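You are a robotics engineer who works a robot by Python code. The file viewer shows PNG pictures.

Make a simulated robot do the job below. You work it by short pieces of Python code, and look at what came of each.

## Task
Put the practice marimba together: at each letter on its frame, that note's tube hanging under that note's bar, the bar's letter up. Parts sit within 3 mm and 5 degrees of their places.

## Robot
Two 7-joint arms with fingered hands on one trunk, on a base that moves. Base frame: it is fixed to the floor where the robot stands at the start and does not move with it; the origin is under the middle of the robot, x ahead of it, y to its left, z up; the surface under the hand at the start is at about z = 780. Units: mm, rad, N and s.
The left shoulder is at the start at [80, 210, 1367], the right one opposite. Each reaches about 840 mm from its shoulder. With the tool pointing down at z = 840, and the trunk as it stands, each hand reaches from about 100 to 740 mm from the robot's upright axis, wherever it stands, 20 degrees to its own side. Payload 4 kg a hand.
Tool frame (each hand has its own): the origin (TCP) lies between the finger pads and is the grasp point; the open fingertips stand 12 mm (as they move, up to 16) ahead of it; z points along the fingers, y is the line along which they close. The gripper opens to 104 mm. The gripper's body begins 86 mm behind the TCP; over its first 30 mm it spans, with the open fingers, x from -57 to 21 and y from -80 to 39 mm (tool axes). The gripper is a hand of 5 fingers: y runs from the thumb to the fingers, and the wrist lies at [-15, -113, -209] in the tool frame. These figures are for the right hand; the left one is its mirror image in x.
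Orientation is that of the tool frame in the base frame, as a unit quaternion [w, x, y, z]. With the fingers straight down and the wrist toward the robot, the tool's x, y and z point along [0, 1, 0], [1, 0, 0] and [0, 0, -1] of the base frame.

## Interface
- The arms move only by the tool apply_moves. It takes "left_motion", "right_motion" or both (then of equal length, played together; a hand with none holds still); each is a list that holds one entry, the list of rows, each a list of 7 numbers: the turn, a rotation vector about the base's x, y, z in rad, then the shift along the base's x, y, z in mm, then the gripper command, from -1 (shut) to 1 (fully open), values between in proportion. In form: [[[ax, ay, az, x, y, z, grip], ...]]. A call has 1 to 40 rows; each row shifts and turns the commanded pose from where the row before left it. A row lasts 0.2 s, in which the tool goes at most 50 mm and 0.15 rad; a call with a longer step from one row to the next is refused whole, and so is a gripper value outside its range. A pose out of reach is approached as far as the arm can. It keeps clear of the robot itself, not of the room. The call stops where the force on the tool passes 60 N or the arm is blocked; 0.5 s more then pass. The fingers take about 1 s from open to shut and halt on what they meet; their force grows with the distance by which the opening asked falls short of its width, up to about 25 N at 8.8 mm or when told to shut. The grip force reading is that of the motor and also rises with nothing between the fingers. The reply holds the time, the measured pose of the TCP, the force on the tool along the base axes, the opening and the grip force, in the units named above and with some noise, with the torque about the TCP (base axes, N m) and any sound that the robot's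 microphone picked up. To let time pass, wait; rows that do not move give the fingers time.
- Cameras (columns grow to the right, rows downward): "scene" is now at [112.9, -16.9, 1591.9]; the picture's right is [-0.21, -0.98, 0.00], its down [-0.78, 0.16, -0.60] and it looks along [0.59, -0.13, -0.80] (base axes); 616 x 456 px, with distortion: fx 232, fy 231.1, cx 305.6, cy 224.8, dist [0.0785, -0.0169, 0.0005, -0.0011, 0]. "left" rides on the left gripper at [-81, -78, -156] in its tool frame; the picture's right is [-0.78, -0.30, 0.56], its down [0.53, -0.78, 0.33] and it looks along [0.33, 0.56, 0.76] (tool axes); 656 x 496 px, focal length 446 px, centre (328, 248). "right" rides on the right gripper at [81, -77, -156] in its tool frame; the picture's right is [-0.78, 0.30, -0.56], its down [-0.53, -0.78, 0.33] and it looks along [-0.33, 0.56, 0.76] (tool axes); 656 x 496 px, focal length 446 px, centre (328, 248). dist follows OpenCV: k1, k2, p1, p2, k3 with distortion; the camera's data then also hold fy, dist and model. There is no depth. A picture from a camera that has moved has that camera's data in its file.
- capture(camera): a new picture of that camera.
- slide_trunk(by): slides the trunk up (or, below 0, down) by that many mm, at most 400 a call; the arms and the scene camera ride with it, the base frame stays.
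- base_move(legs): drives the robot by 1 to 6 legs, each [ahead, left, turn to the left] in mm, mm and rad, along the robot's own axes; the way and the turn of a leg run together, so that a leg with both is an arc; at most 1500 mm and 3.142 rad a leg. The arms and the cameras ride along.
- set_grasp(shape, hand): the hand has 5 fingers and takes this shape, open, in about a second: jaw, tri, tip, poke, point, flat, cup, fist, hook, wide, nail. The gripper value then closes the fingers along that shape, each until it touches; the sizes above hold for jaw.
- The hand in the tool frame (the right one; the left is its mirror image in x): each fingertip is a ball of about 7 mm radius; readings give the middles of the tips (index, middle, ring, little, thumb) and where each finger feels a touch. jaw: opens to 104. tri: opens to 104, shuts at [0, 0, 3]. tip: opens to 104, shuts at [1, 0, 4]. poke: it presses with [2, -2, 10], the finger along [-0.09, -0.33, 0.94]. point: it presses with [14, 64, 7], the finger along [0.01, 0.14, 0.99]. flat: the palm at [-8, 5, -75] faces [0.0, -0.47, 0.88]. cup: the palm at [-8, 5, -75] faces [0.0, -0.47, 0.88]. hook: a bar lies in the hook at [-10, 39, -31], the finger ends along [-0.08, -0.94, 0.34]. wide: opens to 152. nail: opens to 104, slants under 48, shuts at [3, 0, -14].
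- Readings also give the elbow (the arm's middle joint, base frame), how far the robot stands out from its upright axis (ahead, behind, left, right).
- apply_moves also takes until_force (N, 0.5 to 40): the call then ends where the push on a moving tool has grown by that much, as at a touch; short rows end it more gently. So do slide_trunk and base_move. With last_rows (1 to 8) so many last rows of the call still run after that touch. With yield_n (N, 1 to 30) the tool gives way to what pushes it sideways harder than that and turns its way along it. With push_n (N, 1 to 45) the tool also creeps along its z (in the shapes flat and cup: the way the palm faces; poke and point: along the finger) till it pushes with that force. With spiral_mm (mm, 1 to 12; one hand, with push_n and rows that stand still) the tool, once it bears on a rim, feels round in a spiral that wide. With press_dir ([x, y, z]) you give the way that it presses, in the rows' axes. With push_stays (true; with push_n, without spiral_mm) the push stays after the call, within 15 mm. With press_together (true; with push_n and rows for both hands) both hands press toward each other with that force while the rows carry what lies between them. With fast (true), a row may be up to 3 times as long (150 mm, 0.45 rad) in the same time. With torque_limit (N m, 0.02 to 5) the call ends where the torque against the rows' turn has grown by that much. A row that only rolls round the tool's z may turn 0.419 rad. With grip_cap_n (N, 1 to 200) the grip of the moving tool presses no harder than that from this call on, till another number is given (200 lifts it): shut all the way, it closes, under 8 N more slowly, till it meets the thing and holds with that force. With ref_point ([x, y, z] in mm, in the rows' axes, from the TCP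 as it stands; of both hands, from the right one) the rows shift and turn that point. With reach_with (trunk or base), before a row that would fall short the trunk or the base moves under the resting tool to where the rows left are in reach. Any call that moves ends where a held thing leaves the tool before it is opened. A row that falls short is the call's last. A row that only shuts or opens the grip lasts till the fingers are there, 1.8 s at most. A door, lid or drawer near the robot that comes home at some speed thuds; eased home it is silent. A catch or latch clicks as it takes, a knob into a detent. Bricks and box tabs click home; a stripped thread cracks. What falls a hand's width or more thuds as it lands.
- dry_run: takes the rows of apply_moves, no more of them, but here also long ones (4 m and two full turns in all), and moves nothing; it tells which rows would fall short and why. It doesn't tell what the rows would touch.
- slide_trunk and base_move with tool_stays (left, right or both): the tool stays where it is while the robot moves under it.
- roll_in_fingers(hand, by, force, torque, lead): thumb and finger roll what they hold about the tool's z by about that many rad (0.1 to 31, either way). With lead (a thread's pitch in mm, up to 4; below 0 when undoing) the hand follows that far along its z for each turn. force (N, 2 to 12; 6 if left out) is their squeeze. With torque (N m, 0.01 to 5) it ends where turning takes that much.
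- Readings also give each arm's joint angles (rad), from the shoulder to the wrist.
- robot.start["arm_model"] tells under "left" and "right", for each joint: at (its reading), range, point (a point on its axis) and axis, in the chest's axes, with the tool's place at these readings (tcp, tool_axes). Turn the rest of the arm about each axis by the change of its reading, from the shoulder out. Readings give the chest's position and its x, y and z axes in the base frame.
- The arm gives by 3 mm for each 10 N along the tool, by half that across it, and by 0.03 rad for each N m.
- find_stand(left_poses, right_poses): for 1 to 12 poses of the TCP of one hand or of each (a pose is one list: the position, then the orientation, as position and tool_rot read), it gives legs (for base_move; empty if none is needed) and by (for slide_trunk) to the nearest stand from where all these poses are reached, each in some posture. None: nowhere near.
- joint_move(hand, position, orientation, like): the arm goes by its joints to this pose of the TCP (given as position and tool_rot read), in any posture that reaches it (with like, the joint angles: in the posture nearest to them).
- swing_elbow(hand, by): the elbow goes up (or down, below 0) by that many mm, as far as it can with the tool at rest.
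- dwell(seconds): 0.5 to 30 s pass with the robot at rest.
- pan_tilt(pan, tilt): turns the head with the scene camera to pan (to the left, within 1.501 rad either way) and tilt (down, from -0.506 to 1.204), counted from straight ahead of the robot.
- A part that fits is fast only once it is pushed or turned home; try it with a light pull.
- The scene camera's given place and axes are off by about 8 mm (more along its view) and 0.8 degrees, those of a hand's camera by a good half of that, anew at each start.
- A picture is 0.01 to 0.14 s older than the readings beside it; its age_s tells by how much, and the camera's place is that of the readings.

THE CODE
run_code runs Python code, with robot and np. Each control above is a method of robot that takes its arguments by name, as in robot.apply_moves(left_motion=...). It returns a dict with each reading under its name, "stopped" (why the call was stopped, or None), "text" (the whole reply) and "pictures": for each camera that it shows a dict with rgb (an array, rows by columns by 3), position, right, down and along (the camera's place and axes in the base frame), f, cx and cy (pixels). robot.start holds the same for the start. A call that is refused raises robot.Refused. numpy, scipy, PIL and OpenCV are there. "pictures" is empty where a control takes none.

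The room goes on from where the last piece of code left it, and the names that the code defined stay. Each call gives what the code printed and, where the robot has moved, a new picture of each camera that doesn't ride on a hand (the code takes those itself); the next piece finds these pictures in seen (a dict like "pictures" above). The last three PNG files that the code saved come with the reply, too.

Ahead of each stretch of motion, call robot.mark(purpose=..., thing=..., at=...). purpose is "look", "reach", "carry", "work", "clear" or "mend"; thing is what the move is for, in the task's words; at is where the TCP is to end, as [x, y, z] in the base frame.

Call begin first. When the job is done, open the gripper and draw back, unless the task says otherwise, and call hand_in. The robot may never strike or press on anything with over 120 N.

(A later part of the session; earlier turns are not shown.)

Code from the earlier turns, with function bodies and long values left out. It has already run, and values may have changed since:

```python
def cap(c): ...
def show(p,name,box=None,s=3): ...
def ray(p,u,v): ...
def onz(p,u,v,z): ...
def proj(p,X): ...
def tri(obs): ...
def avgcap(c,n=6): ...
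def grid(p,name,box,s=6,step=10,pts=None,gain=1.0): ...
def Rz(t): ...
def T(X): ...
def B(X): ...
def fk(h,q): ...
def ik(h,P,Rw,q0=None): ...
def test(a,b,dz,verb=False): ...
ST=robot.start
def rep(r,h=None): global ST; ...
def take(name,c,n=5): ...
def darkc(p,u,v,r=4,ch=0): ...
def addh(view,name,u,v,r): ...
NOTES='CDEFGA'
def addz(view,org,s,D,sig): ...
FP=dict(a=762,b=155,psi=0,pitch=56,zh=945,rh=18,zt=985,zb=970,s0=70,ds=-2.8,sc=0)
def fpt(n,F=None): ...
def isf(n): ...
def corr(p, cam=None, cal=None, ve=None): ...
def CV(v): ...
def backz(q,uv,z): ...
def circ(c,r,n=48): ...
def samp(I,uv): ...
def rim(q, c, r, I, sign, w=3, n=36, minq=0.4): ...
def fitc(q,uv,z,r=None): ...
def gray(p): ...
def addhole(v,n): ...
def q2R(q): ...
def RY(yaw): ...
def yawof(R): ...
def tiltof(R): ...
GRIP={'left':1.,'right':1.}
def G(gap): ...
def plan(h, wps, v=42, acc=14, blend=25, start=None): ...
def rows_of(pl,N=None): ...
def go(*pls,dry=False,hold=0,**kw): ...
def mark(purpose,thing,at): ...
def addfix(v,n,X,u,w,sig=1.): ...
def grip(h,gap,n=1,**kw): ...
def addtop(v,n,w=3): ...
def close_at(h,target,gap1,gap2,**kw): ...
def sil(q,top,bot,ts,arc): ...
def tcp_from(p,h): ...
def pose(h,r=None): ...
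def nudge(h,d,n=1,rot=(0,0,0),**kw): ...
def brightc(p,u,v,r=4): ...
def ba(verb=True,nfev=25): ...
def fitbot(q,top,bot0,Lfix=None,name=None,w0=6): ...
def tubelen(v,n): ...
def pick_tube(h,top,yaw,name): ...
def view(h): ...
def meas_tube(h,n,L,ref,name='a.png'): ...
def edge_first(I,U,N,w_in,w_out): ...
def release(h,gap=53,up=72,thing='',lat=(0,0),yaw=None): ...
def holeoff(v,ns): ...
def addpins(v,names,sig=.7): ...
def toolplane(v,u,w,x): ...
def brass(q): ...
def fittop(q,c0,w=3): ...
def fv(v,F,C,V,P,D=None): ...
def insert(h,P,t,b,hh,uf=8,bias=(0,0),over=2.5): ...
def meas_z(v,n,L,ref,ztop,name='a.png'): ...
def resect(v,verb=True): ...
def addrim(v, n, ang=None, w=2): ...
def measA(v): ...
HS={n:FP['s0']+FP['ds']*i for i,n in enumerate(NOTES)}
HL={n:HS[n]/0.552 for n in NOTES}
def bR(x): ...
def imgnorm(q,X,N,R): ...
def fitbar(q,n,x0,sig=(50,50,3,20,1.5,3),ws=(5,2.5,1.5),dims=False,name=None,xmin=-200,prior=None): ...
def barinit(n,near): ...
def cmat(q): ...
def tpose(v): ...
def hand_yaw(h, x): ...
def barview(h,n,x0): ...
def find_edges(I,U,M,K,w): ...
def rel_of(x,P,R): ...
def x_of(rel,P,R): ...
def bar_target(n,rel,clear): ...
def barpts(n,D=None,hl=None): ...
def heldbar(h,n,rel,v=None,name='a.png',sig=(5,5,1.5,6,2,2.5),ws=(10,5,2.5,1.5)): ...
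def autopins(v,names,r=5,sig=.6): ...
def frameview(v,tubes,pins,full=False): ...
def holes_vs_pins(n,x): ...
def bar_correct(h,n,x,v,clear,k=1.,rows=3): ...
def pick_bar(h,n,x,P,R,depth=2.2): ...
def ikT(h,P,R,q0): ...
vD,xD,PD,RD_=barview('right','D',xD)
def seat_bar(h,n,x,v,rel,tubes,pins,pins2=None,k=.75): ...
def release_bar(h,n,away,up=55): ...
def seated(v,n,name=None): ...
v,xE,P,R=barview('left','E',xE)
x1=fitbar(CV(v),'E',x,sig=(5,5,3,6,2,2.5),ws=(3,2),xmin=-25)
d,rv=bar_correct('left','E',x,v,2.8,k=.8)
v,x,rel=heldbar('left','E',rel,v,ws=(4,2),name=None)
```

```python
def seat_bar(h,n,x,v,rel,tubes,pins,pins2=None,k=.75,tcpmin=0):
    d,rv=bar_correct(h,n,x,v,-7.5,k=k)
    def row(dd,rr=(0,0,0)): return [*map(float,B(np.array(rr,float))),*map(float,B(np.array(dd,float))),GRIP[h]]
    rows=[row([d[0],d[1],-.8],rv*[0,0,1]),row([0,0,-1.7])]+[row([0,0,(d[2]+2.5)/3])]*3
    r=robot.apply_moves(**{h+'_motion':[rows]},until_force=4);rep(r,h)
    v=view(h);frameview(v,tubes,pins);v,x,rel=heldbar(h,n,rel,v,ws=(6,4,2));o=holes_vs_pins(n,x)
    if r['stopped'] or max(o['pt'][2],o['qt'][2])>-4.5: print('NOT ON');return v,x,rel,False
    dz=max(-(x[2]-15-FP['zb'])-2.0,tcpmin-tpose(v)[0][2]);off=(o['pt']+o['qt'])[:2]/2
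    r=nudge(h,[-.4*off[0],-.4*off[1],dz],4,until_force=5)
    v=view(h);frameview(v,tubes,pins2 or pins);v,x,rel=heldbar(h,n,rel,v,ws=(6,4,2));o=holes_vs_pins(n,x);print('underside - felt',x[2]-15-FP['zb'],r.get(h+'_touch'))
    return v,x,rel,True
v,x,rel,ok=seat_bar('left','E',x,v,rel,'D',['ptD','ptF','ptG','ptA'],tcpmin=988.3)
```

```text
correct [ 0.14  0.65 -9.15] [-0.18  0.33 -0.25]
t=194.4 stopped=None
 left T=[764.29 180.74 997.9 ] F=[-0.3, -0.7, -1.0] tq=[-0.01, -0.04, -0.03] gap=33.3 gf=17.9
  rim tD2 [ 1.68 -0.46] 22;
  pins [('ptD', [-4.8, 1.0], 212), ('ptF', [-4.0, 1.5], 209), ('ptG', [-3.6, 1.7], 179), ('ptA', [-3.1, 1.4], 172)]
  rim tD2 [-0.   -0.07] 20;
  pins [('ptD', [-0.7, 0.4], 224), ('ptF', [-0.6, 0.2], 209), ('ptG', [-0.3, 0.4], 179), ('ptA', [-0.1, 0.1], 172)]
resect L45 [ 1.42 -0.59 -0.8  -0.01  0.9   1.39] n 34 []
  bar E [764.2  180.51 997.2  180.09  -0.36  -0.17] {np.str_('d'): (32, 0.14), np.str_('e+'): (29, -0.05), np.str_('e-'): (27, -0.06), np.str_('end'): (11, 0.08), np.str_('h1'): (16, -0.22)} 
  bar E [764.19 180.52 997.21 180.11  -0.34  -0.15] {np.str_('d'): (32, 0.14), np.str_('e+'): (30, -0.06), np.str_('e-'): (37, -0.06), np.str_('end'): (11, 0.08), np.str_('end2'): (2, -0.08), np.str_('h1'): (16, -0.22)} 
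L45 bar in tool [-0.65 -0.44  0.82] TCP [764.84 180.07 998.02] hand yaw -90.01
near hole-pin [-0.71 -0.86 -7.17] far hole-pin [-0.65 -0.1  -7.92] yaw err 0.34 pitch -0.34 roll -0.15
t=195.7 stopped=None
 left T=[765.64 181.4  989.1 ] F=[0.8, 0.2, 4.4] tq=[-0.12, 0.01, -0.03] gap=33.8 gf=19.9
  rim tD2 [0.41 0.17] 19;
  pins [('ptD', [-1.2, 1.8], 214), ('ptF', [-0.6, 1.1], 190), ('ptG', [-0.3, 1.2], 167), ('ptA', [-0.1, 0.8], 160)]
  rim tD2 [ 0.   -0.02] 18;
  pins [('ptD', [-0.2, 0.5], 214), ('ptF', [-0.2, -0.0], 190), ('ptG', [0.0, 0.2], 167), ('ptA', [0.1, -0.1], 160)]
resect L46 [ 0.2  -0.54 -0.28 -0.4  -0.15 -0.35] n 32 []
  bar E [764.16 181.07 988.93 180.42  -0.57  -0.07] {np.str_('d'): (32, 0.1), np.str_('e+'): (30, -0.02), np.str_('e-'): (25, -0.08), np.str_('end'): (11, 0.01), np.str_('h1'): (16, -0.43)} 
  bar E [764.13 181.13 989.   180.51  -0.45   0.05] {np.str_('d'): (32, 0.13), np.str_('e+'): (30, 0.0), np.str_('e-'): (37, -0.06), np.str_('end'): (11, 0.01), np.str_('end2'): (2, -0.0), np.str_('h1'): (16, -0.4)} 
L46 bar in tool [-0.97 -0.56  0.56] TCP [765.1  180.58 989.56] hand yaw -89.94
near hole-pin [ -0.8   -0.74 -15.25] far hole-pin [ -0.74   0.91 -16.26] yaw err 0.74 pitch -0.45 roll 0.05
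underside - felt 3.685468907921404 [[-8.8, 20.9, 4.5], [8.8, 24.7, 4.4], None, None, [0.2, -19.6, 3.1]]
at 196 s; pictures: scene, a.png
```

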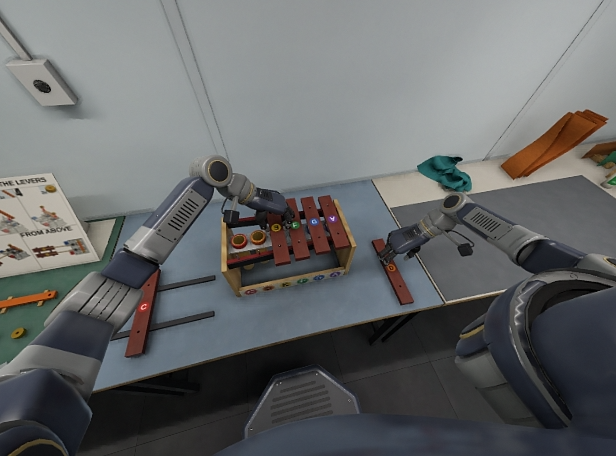

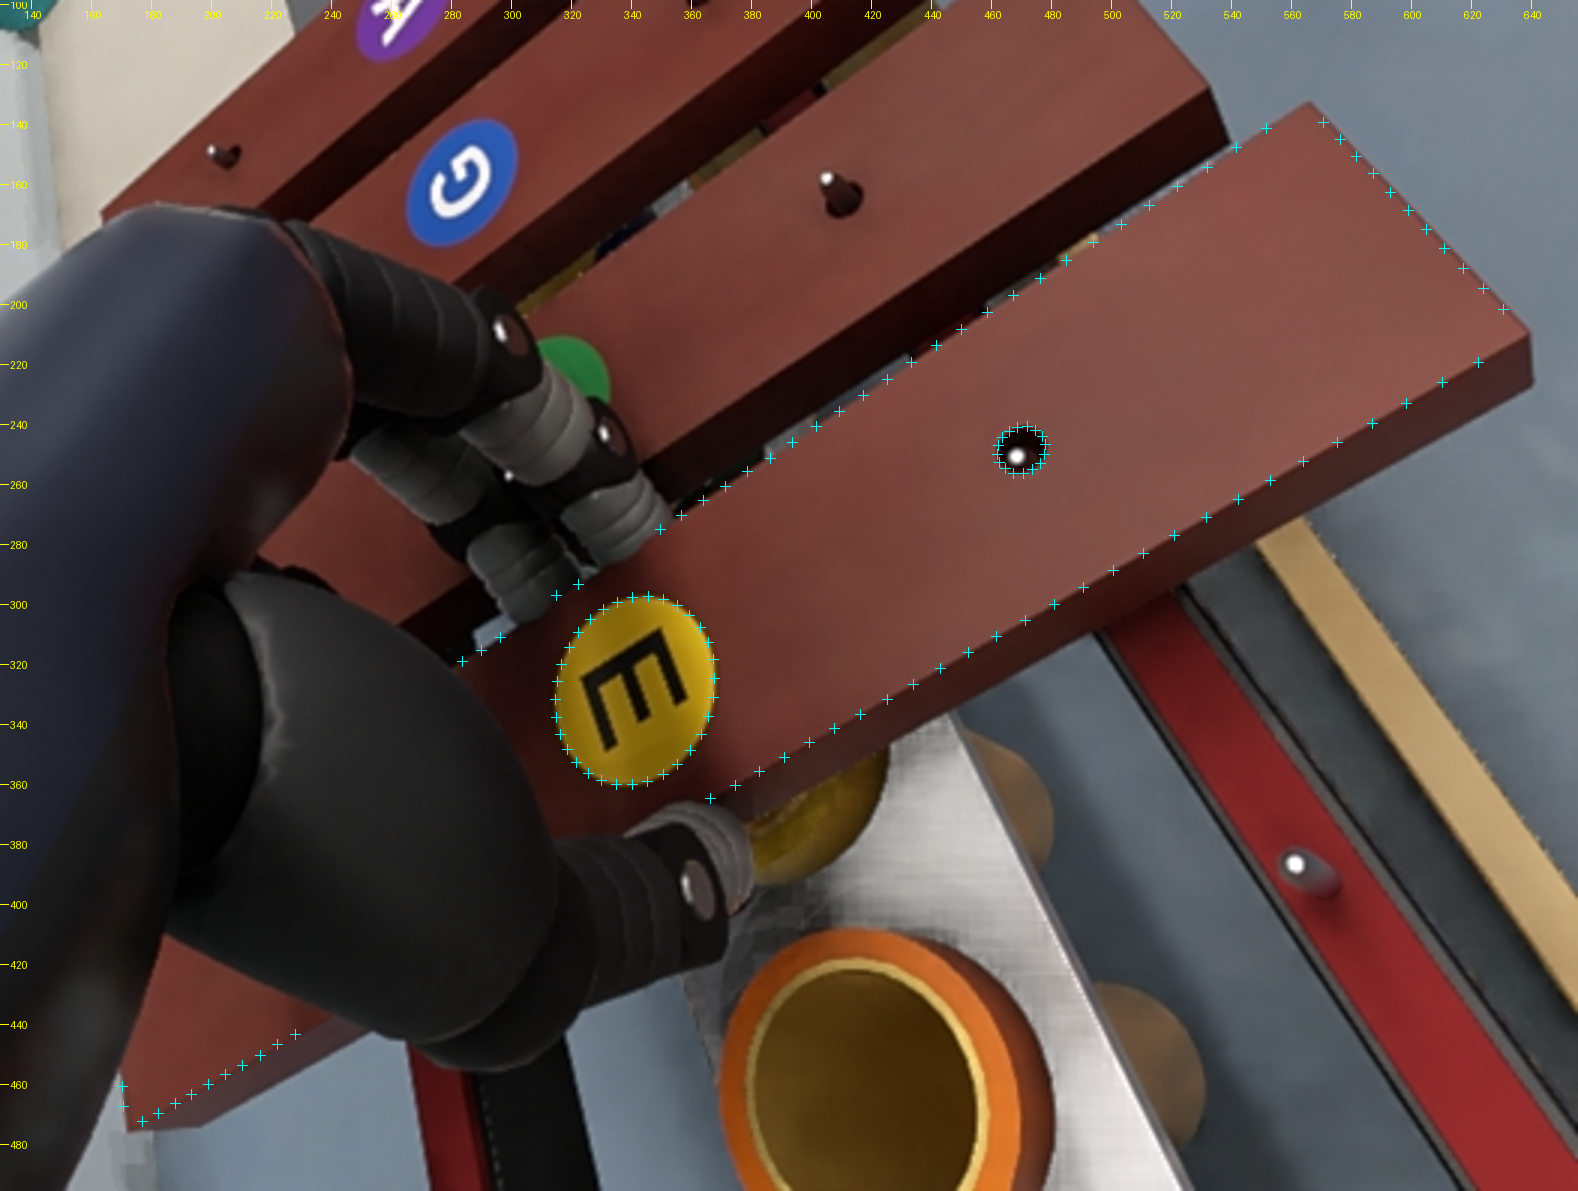

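```python
r=release_bar('left','E',+1,up=52)
v=view('left');frameview(v,'D',['ptD','ptE','ptF','ptG','ptA'])
q=CV(v);grid(q,'b.png',(0,0,656,496),2,20,gain=1.2,pts=proj(q,[fpt(k+n) for k in('pt','qt') for n in NOTES]))
for n in 'EFG': seated(v,n)
xC=barinit('C',2);xC[3]%=360;yw=hand_yaw('left',xC);print(xC,yw)
pl=plan('left',[([705,540,1028],yw,G(56)),(xC[:3]+[0,0,50],yw,G(56))],v=42,acc=13,blend=35)
pl2=plan('left',[([705,540,1028],yw),(xC[:3]+[0,0,50],yw),(xC[:3]+[0,0,-4],yw),(xC[:3]+[0,0,50],yw),([705,540,1030],yw),([764,293,1035],-90),([764,293,980],-90)],v=48,acc=25,blend=10)
print(pl2['N']);r=go(pl2,dry=True)
```

```text
t=198.4 stopped=None
 left T=[ 765.35  182.9  1041.  ] F=[0.0, -0.1, 0.7] tq=[0.0, -0.01, -0.01] gap=54.9 gf=0.1
[]
  rim tD2 [ 1.35 -1.01] 34;
  pins [('ptD', [-4.1, -0.8], 224), ('ptE', [-3.8, -0.4], 220), ('ptF', [-3.6, -0.1], 203), ('ptG', [-3.1, -0.1], 191), ('ptA', [-2.7, 0.1], 178)]
  rim tD2 [-0.02 -0.06] 38;
  pins [('ptD', [-0.3, 0.2], 226), ('ptE', [-0.3, -0.0], 220), ('ptF', [-0.4, 0.1], 203), ('ptG', [-0.2, 0.0], 191), ('ptA', [-0.1, 0.1], 178)]
resect L47 [ 1.34  0.1  -0.64 -0.18  1.04  1.  ] n 35 []
  bar E [764.28 181.84 984.17 179.81  -0.03   0.17] {np.str_('d'): (32, 0.06), np.str_('e+'): (40, -0.07), np.str_('e-'): (35, -0.03), np.str_('end'): (11, 0.05), np.str_('end2'): (3, -0.04), np.str_('h1'): (13, -0.46)} 
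E centre off [-0.5  0.8] underside - felt -1.15 yaw 0.05 pitch -0.03 roll 0.17
  bar F [764.56 124.25 984.39 179.59  -0.24   0.36] {np.str_('d'): (25, 0.09), np.str_('e+'): (36, 0.03), np.str_('e-'): (42, -0.05), np.str_('end'): (7, 0.13), np.str_('h1'): (14, -0.21), np.str_('h2'): (10, -0.09)} 
F centre off [-0.   -0.85] underside - felt -0.92 yaw -0.17 pitch -0.24 roll 0.36
  bar G [764.9   67.84 983.96 179.85   0.14   1.15] {np.str_('d'): (32, -0.16), np.str_('e+'): (24, 0.1), np.str_('e-'): (36, -0.08), np.str_('end'): (11, 0.08), np.str_('end2'): (0, 1.16), np.str_('h1'): (15, -0.18)} 
G centre off [ 0.57 -1.33] underside - felt -1.35 yaw 0.08 pitch 0.14 roll 1.15
[696.1  600.87 805.15 179.79   0.     0.  ] -90.20555028058163
25
every row is in reach
left fingertips at the last pose, as now bent (base frame): [[798.0, -43.0, 975.0], [814.0, -50.0, 975.0], [845.0, -17.0, 1035.0], [856.0, -21.0, 1041.0], [833.0, 19.0, 976.0]]
at 198 s; pictures: scene, b.png
```

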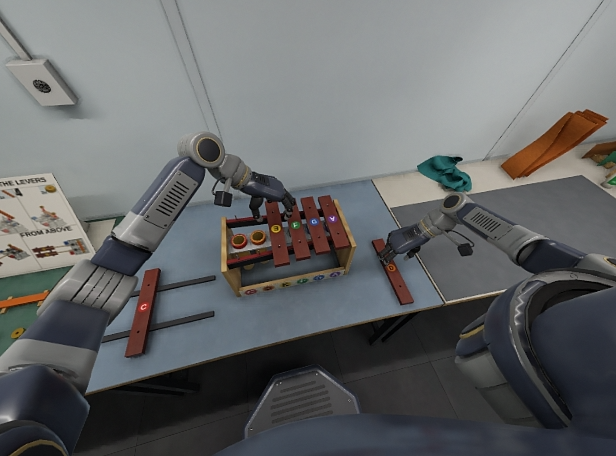

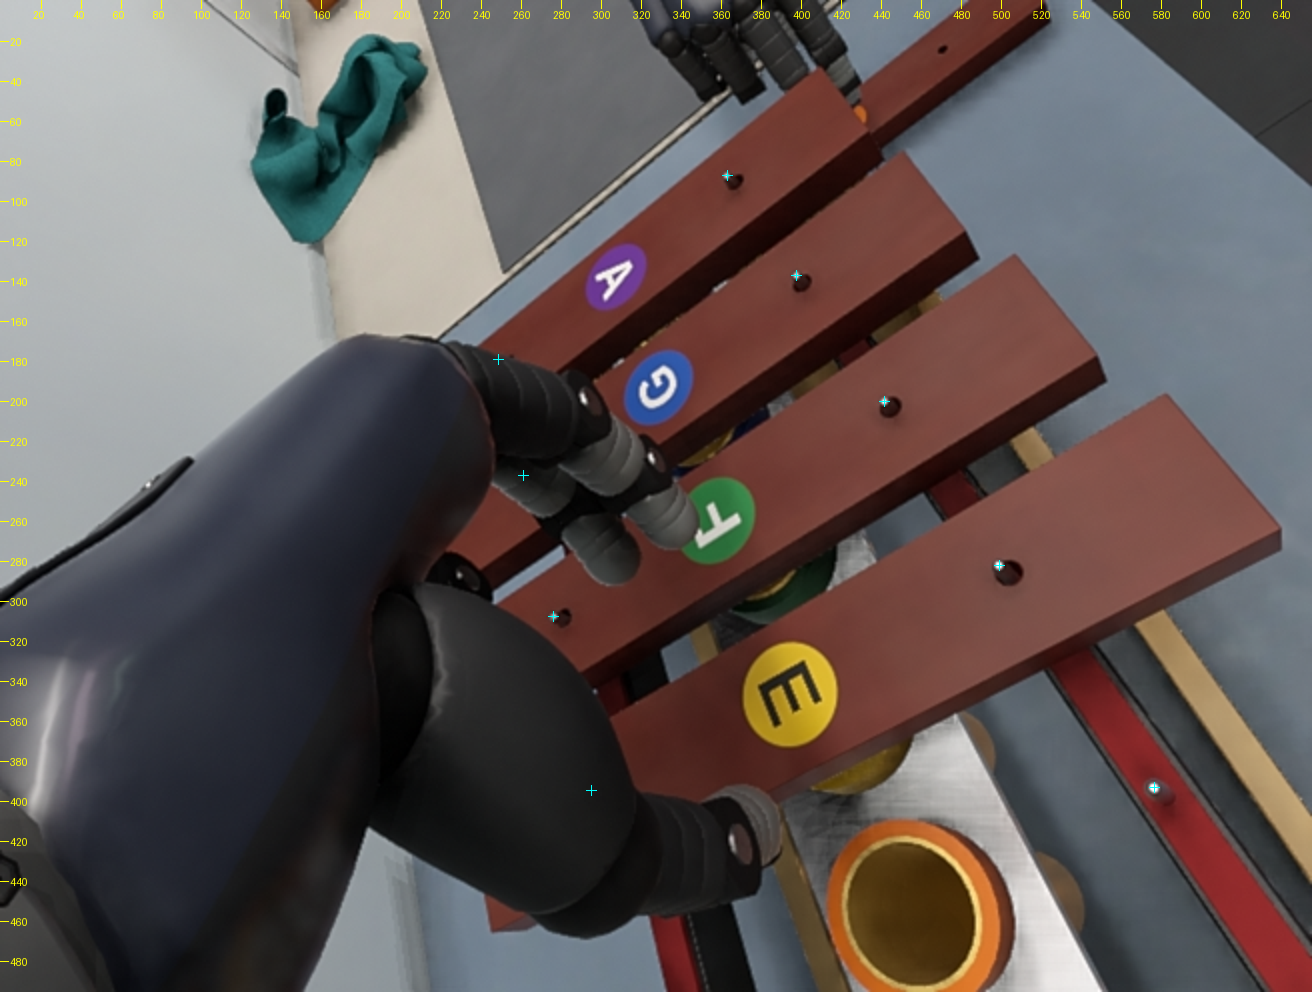

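```python
mark('reach','C bar',xC[:3]+[0,0,-2])
r=go(pl)
v,xD,P,R=barview('right','D',np.r_[xD[:4],0,0]);yw=hand_yaw('right',xD)
pl2=plan('right',[(xD[:3]+[0,0,-4],yw),(xD[:3]+[0,0,55],yw),([680,-135,1030],yw),([764,237,1035],90),([764,237,980],90)],v=45,acc=20,blend=10)
r=go(pl2,dry=True);assert 'every row is in reach' in r['text']
xD[4:]=0
v,x,rel=pick_bar('right','D',xD,P,R,depth=2.2)
assert ST['right_grasp_force']>10
at,Rt=bar_target('D',rel,9);P,R=pose('right');mark('carry','D bar',at-[0,0,28])
pl=plan('right',[([P[0],P[1],P[2]+60],R),([680,-135,1030],90),([at[0],at[1],1033],Rt),(at,Rt)],v=40,acc=11,blend=22)
r=go(pl,dry=True)
if 'every row is in reach' in r['text']:
    r=go(pl,hold=1);v=view('right');frameview(v,'CD',['ptC','ptE'])
    q=CV(v);grid(q,'b.png',(0,0,656,496),2,20,gain=1.2,pts=np.r_[proj(q,[fpt(k+n) for k in('pt','qt') for n in NOTES])])
    v,x,rel=heldbar('right','D',rel,v);o=holes_vs_pins('D',x)
```

```text
t=202.6 stopped=None
 left T=[697.1  602.91 855.9 ] F=[0.8, 0.8, -0.3] tq=[-0.03, 0.0, 0.01] gap=55.4 gf=0.0
   left yaw -90.36 tilt [0.01, 0.04] q [1.114, 0.934, -1.196, 0.815, 1.468, -1.616, -1.965]
   ["left joints allow a turn about the tool's z of: [1.222, -4.014]"]
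  bar D [ 654.11 -183.26  795.85  179.07   -0.11    0.36] {np.str_('d'): (32, 0.02), np.str_('e+'): (33, -0.05), np.str_('e-'): (36, 0.08), np.str_('end'): (9, -0.04), np.str_('h1'): (16, 0.18)} 
R34 bar in tool [ 2.06 -0.01 51.49] yaw diff 0.13 TCP [ 656.5  -183.25  847.32]
every row is in reach
right fingertips at the last pose, as now bent (base frame): [[802.0, -33.0, 976.0], [818.0, -39.0, 976.0], [817.0, -84.0, 1036.0], [827.0, -89.0, 1042.0], [783.0, -102.0, 977.0]]
t=205.4 stopped=None
 right T=[ 652.55 -183.1   793.2 ] F=[-0.1, -0.6, -0.5] tq=[0.05, 0.0, 0.02] gap=34.7 gf=24.8
[[7.6, 24.5, 4.1], [-9.0, 23.9, 2.2], [-23.9, -7.1, -58.6], [-35.8, -7.8, -65.6], [0.9, -25.7, 2.6]] [[8.8, 18.9, 4.5], [-9.4, 19.0, 3.2], None, None, [0.2, -21.2, 3.2]]
  bar D [ 654.72 -184.11  794.11  179.24   -0.03    0.51] {np.str_('d'): (32, 0.04), np.str_('e+'): (28, -0.15), np.str_('e-'): (36, 0.05), np.str_('end'): (11, 0.01), np.str_('h1'): (16, 0.16)} 
  bar D [ 654.73 -184.15  794.    179.2    -0.1     0.36] {np.str_('d'): (32, 0.04), np.str_('e+'): (41, -0.1), np.str_('e-'): (37, 0.08), np.str_('end'): (11, 0.0), np.str_('end2'): (11, 0.03), np.str_('h1'): (16, 0.15)} 
R35 bar in tool [-1.93 -0.43 -2.22] TCP [ 652.81 -183.69  791.77] hand yaw 88.99
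every row is in reach
right fingertips at the last pose, as now bent (base frame): [[799.0, -43.0, 1009.0], [815.0, -49.0, 1010.0], [817.0, -84.0, 1072.0], [827.0, -89.0, 1078.0], [788.0, -91.0, 1010.0]]
t=210.3 stopped=None
 right T=[ 766.17  236.67 1012.5 ] F=[0.5, -0.2, 0.1] tq=[-0.02, -0.01, 0.01] gap=32.8 gf=16.8
   right yaw 89.58 tilt [0.37, 0.01] q [0.318, 1.45, -1.665, 1.216, 1.963, -0.955, -0.845]
   ["right joints allow a turn about the tool's z of: [0.524, -1.222]"]
  rim tC2 [ 0.65 -0.05] 17;  rim tD2 [0.79 0.55] 17;
  pins [('ptC', [2.1, 0.6], 218), ('ptE', [3.8, -0.3], 240)]
  rim tC2 [-0.02 -0.21] 17;  rim tD2 [0.13 0.15] 16;
  pins [('ptC', [0.4, -0.2], 218), ('ptE', [0.6, -0.2], 240)]
resect R36 [-0.85 -0.1  -0.9   0.34  1.1   0.73] n 43 []
  bar D [ 767.69  236.69 1014.32  179.99   -0.48   -0.14] {np.str_('d'): (32, 0.03), np.str_('e+'): (27, -0.14), np.str_('e-'): (36, 0.02), np.str_('end'): (11, 0.03), np.str_('h1'): (16, 0.25)} 
  bar D [ 767.72  236.67 1014.22  179.97   -0.57   -0.25] {np.str_('d'): (32, -0.01), np.str_('e+'): (37, -0.1), np.str_('e-'): (37, -0.01), np.str_('end'): (11, 0.05), np.str_('end2'): (11, 0.02), np.str_('h1'): (16, 0.25)} 
R36 bar in tool [-1.94 -0.71 -1.79] TCP [ 765.79  237.41 1012.44] hand yaw 89.53
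near hole-pin [ 2.55 -0.48 10.14] far hole-pin [2.56 0.   8.81] yaw err 0.21 pitch -0.57 roll -0.25
at 210 s; pictures: scene, b.png, a.png
```

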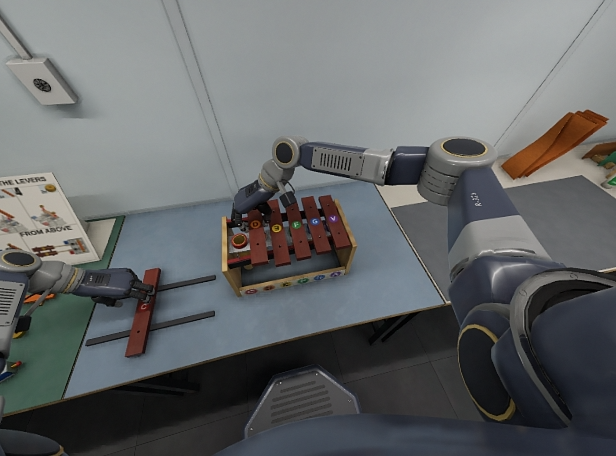

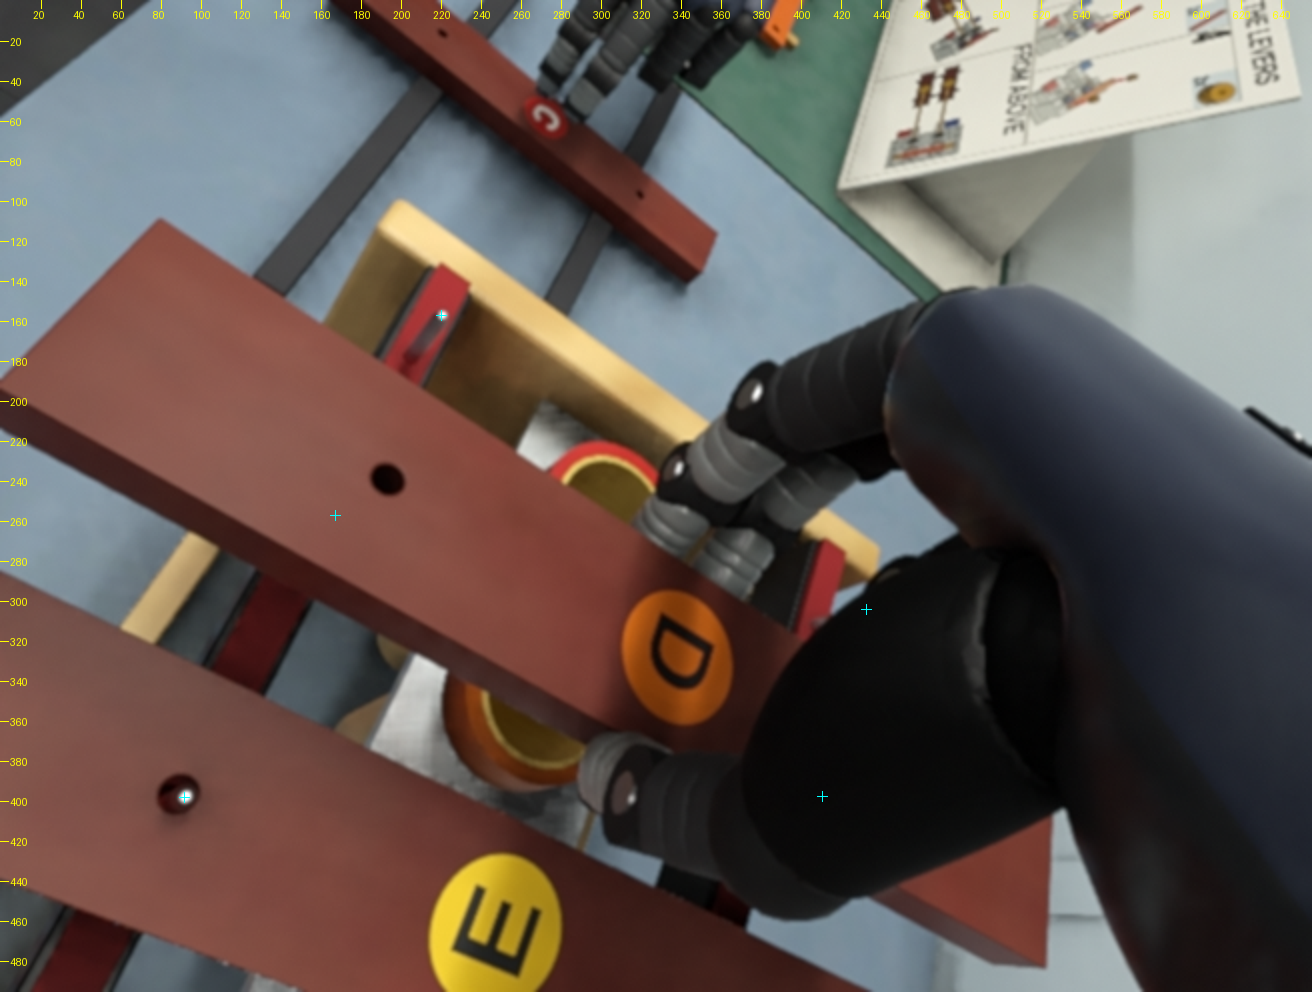

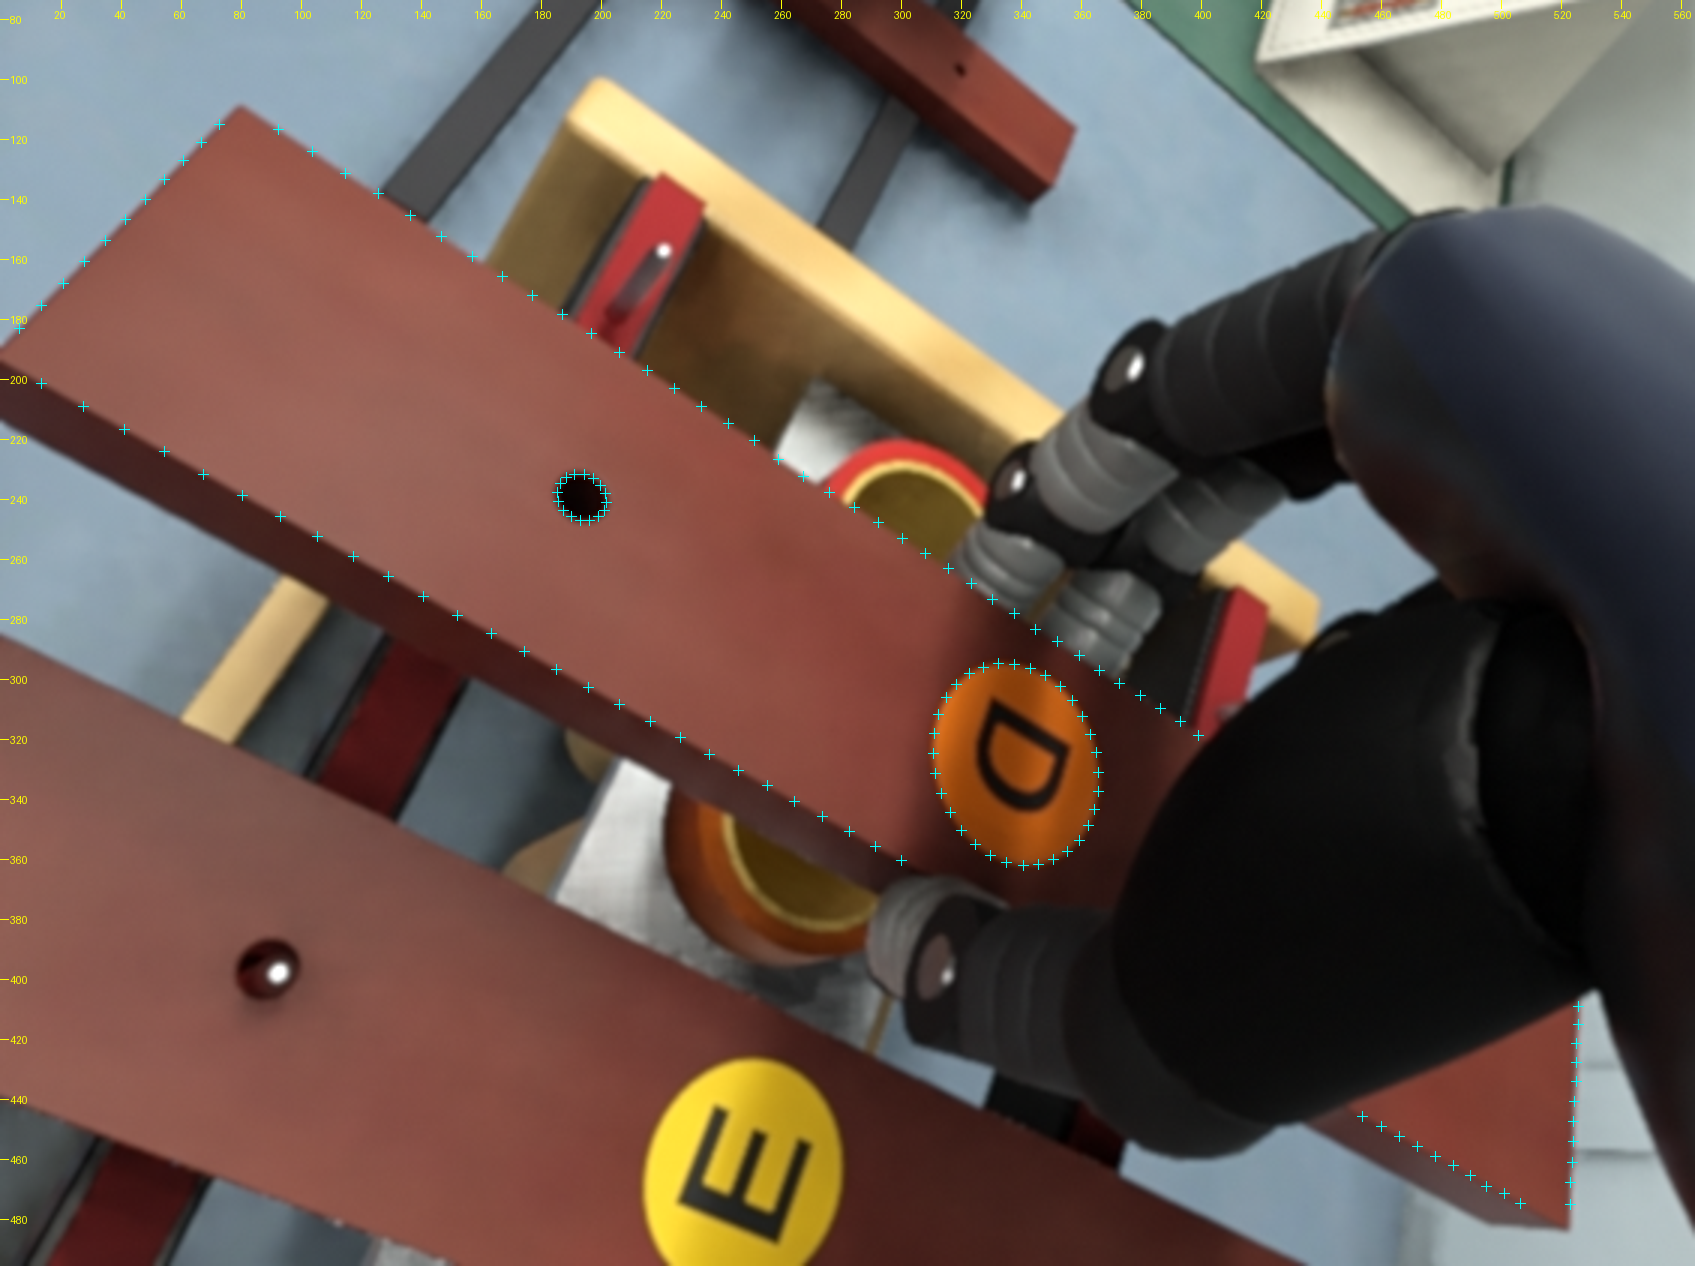

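```python
d,rv=bar_correct('right','D',x,v,3.2,k=.75)
r=nudge('right',d,3,rv)
v=view('right');frameview(v,'CD',['ptC','ptE'])
v,x,rel=heldbar('right','D',rel,v,ws=(4,2));o=holes_vs_pins('D',x)
ok=False
if max(np.linalg.norm(o[k][:2]) for k in o)<1.4:
    v,x,rel,ok=seat_bar('right','D',x,v,rel,'C',['ptC','ptE'])
```

```text
correct [-1.99  0.21 -6.29] [-0.15 -0.45 -0.21]
t=211.2 stopped=None
 right T=[ 762.77  237.87 1005.4 ] F=[-1.1, 0.6, -1.0] tq=[-0.01, 0.01, -0.01] gap=32.8 gf=16.6
  rim tC2 [ 0.28 -1.79] 17;  rim tD2 [-0.05 -1.19] 13;
  pins [('ptC', [-0.3, 2.5], 211), ('ptE', [-0.6, 3.2], 235)]
  rim tC2 [ 0.19 -0.11] 16;  rim tD2 [0.04 0.04] 14;
  pins [('ptC', [0.4, -0.3], 211), ('ptE', [0.7, -0.1], 235)]
resect R37 [ 0.23 -1.05  0.06  1.28  0.68 -1.25] n 40 []
  bar D [ 765.21  236.9  1007.38  180.02    0.      0.03] {np.str_('d'): (32, 0.04), np.str_('e+'): (27, -0.15), np.str_('e-'): (33, 0.02), np.str_('end'): (11, 0.05), np.str_('h1'): (16, 0.23)} 
  bar D [ 765.25  236.9  1007.25  180.02   -0.13   -0.07] {np.str_('d'): (32, 0.03), np.str_('e+'): (38, -0.09), np.str_('e-'): (36, 0.05), np.str_('end'): (11, 0.06), np.str_('end2'): (11, 0.09), np.str_('h1'): (16, 0.25)} 
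R37 bar in tool [-1.95 -0.68 -1.79] TCP [ 763.32  237.6  1005.45] hand yaw 89.53
near hole-pin [ 0.19 -0.36  2.65] far hole-pin [0.2  0.24 2.34] yaw err 0.26 pitch -0.13 roll -0.07
correct [ -0.16   0.06 -10.  ] [-0.04 -0.11 -0.26]
t=212.5 stopped=None
 right T=[763.65 235.97 997.2 ] F=[-0.6, 0.6, -0.6] tq=[0.02, 0.0, -0.04] gap=32.8 gf=16.9
  rim tC2 [0.09 0.23] 21;
  pins [('ptC', [0.7, -0.6], 204), ('ptE', [2.3, -2.4], 232)]
  rim tC2 [ 0.13 -0.13] 22;
  pins [('ptC', [0.1, -0.3], 204), ('ptE', [0.5, -0.3], 232)]
resect R38 [-0.23  0.45 -0.77  0.63  0.42  0.01] n 32 []
  bar D [765.26 236.09 997.79 180.    -0.58   0.3 ] {np.str_('d'): (32, 0.07), np.str_('e+'): (27, -0.14), np.str_('e-'): (35, 0.11), np.str_('end'): (11, 0.01), np.str_('h1'): (16, 0.23)} 
  bar D [765.28 236.05 997.71 179.96  -0.66   0.17] {np.str_('d'): (32, 0.05), np.str_('e+'): (39, -0.08), np.str_('e-'): (37, 0.12), np.str_('end'): (11, 0.01), np.str_('end2'): (11, 0.04), np.str_('h1'): (16, 0.27)} 
R38 bar in tool [-1.95 -0.54 -1.79] TCP [763.34 236.61 995.91] hand yaw 89.58
near hole-pin [ 0.09 -1.2  -6.28] far hole-pin [ 0.1  -0.75 -7.81] yaw err 0.19 pitch -0.66 roll 0.17
t=213.8 stopped=None
 right T=[762.46 239.15 983.5 ] F=[-1.5, -0.9, 1.5] tq=[0.0, 0.02, 0.02] gap=33.3 gf=16.6
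  rim tC2 [1.89 1.02] 21;
  pins [('ptC', [4.0, 0.5], 184), ('ptE', [4.5, 0.6], 177)]
  rim tC2 [0.22 0.05] 20;
  pins [('ptC', [0.8, 0.4], 184), ('ptE', [1.8, -0.5], 231)]
resect R39 [-1.66 -0.17 -0.23 -0.15 -0.32 -0.11] n 30 []
  bar D [764.5  237.31 984.35 180.54  -0.18   0.15] {np.str_('d'): (32, 0.04), np.str_('e+'): (28, -0.06), np.str_('e-'): (35, 0.13), np.str_('end'): (10, 0.04), np.str_('h1'): (14, -0.3)} 
  bar D [764.49 237.23 984.34 180.46  -0.17   0.04] {np.str_('d'): (32, 0.06), np.str_('e+'): (38, -0.05), np.str_('e-'): (37, 0.16), np.str_('end'): (10, 0.03), np.str_('end2'): (11, -0.01), np.str_('h1'): (15, -0.29)} 
R39 bar in tool [-2.16 -0.72 -2.03] TCP [762.35 237.98 982.29] hand yaw 89.49
near hole-pin [ -0.58  -0.57 -20.21] far hole-pin [ -0.56   1.06 -20.61] yaw err 0.70 pitch -0.17 roll 0.04
underside - felt -0.9740952557253877 [[9.0, 18.6, 3.9], [-9.1, 18.8, 3.8], None, None, [0.4, -21.3, 3.0]]
at 214 s; pictures: scene, a.png
```

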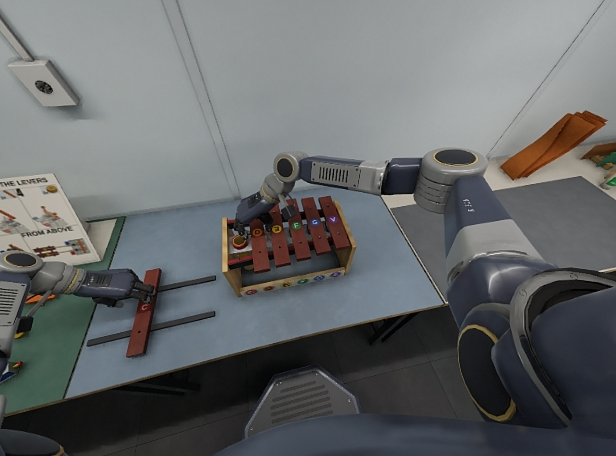

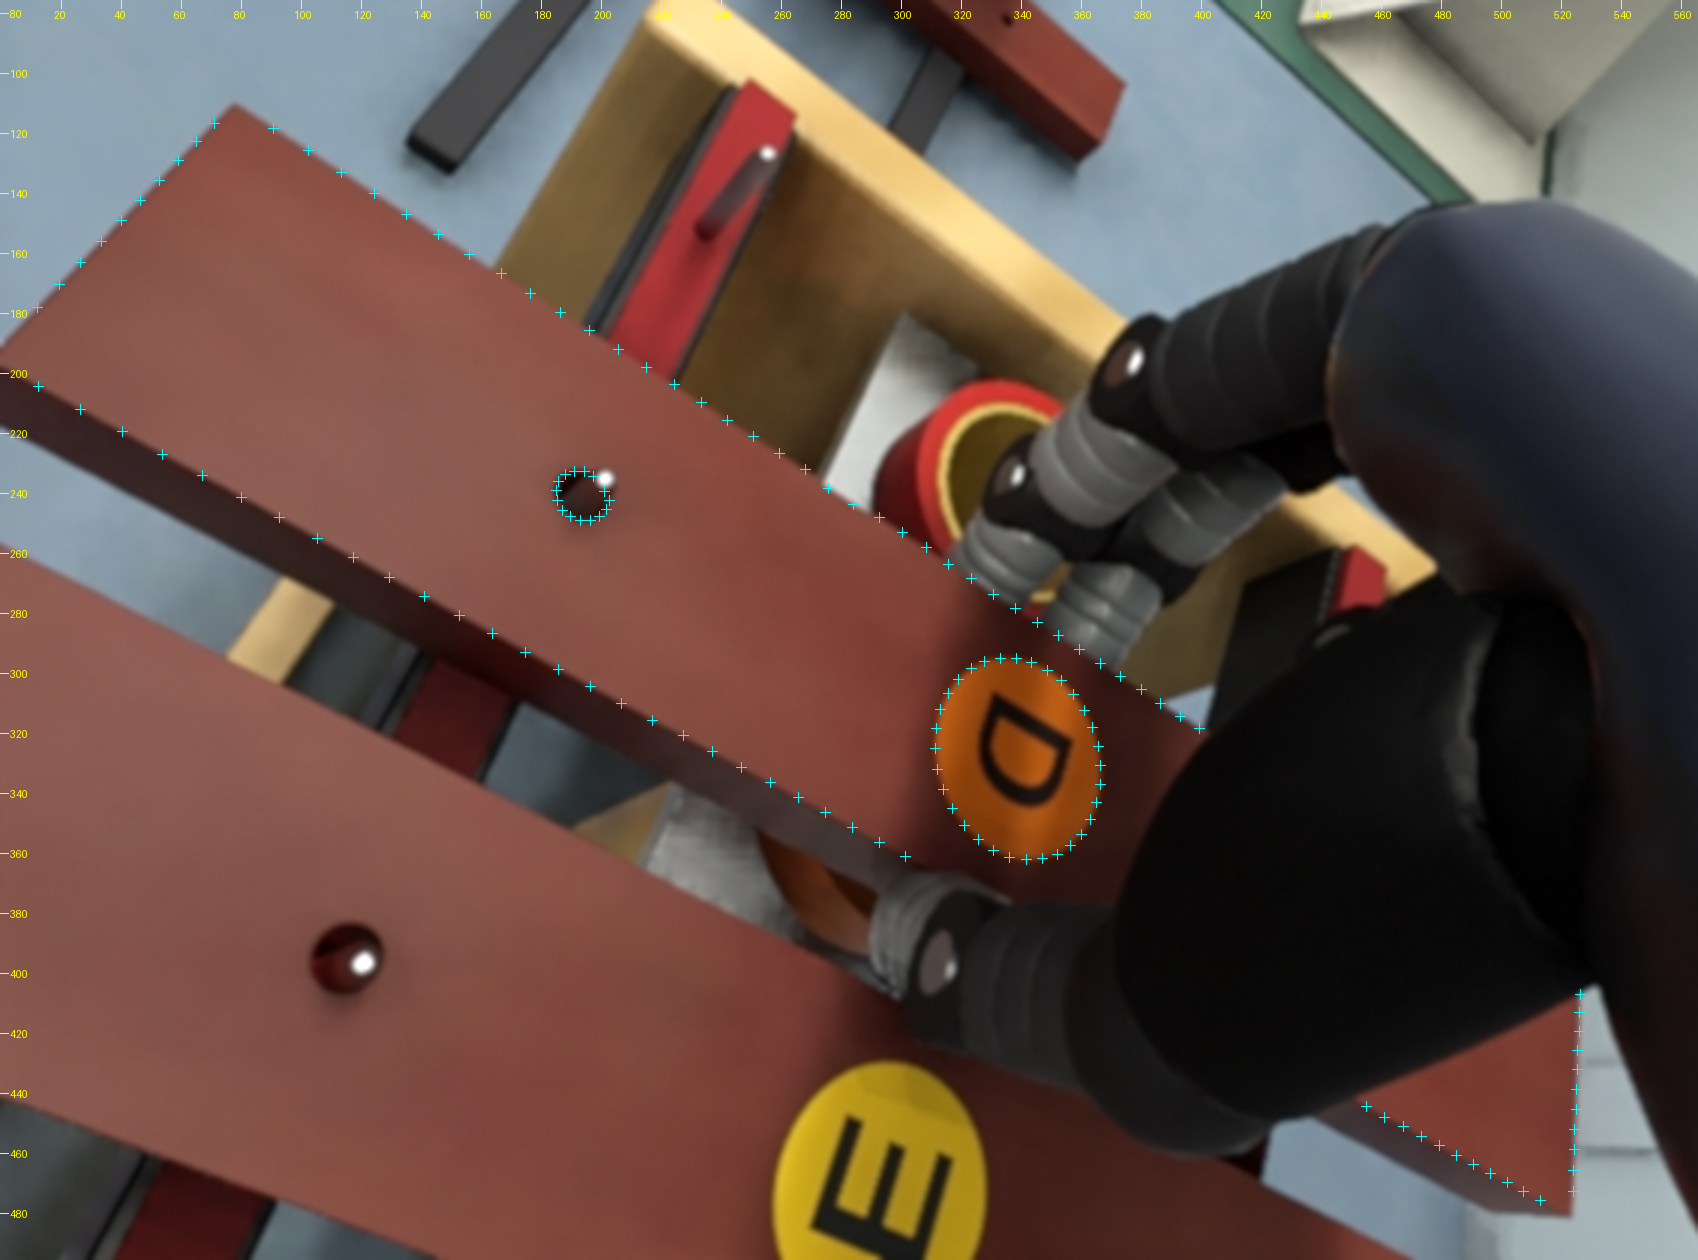

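```python
print(pose('right')); print(pose('left'))
```

```text
(array([763.84, 238.49, 983.03]), array([[-1.  ,  0.01,  0.01],
       [ 0.01,  1.  ,  0.01],
       [-0.01,  0.01, -1.  ]]))
(array([696.34, 603.7 , 854.25]), array([[ 1.  , -0.01,  0.  ],
       [-0.01, -1.  , -0.  ],
       [ 0.  ,  0.  , -1.  ]]))
at 214 s; pictures: none, as the robot has not moved
```

```python
r=release_bar('right','D',+1,up=55)
v=view('right'); frameview(v,'C',['ptC','ptD','ptE']); xD=seated(v,'D',name='a.png')
print(pose('right'))
```

```text
t=216.1 stopped=None
 right T=[ 762.62  241.16 1037.7 ] F=[-0.2, 0.6, -0.1] tq=[-0.03, -0.01, 0.02] gap=56.0 gf=0.1
[]
  rim tC2 [1.37 1.72] 45;
  pins [('ptC', [4.4, -1.3], 208), ('ptD', [4.6, -1.7], 184)]
  rim tC2 [-0.01 -0.12] 33;
  pins [('ptC', [1.0, -0.4], 208), ('ptD', [1.2, -0.7], 222), ('ptE', [1.5, -0.8], 228)]
resect R40 [-1.67  0.73 -1.81 -0.02 -0.04 -0.57] n 29 []
  bar D [764.35 237.56 984.99 180.19  -0.27   0.06] {np.str_('d'): (32, -0.04), np.str_('e+'): (35, -0.05), np.str_('e-'): (44, 0.01), np.str_('end'): (10, -0.04), np.str_('end2'): (3, 0.07), np.str_('h1'): (13, -0.22)} 
D centre off [-0.66  0.59] underside - felt -0.33 yaw 0.42 pitch -0.27 roll 0.06
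(array([ 764.13,  241.57, 1036.48]), array([[-1.  ,  0.02,  0.01],
       [ 0.02,  1.  ,  0.  ],
       [-0.01,  0.  , -1.  ]]))
at 216 s; pictures: scene, a.png
```

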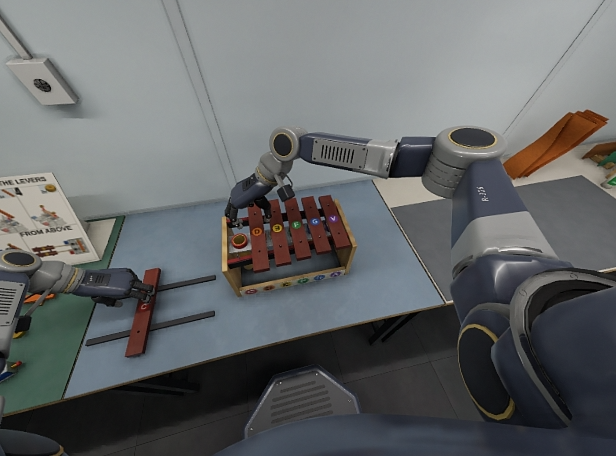

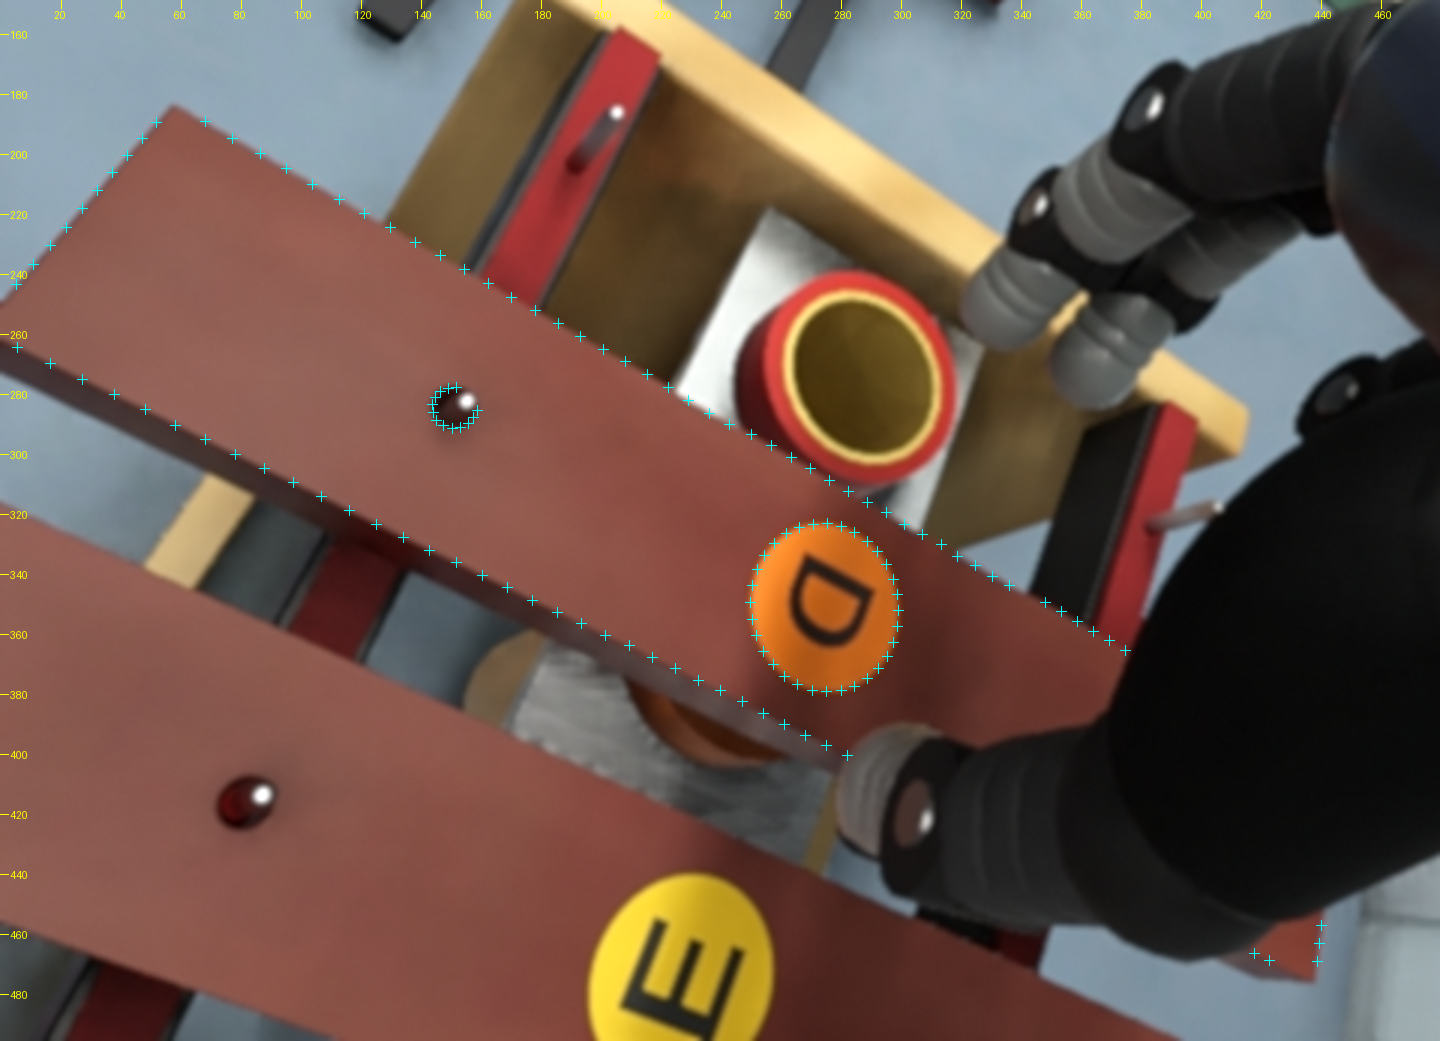

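```python
Pr,Rr=pose('right')
plr=plan('right',[([745,200,1075],None,G(70)),([680,-120,1075],60,1.0)],v=42,acc=12,blend=30)
go(plr,dry=True)
v,xC,P,R=barview('left','C',xC); print(xC)
print(ST.get('right_elbow'), ST.get('right_joint angles'))
```

```text
every row is in reach
right fingertips at the last pose, as now bent (base frame): [[604.0, -339.0, 1072.0], [614.0, -353.0, 1072.0], [591.0, -393.0, 1133.0], [598.0, -401.0, 1139.0], [554.0, -390.0, 1073.0]]
  bar C [697.49 601.93 804.22 179.69   0.02   0.31] {np.str_('d'): (32, 0.15), np.str_('e+'): (37, 0.06), np.str_('e-'): (33, -0.09), np.str_('end'): (5, -0.0), np.str_('h1'): (16, -0.14)} 
L48 bar in tool [ 0.81  1.79 49.91] yaw diff 0.12 TCP [696.7  603.76 854.13]
[697.49 601.93 804.22 179.69   0.02   0.31]
[519.1, -345.7, 1279.6] [0.325, 1.506, -1.656, 1.258, 1.972, -0.963, -0.789]
at 216 s; pictures: scene, a.png
```

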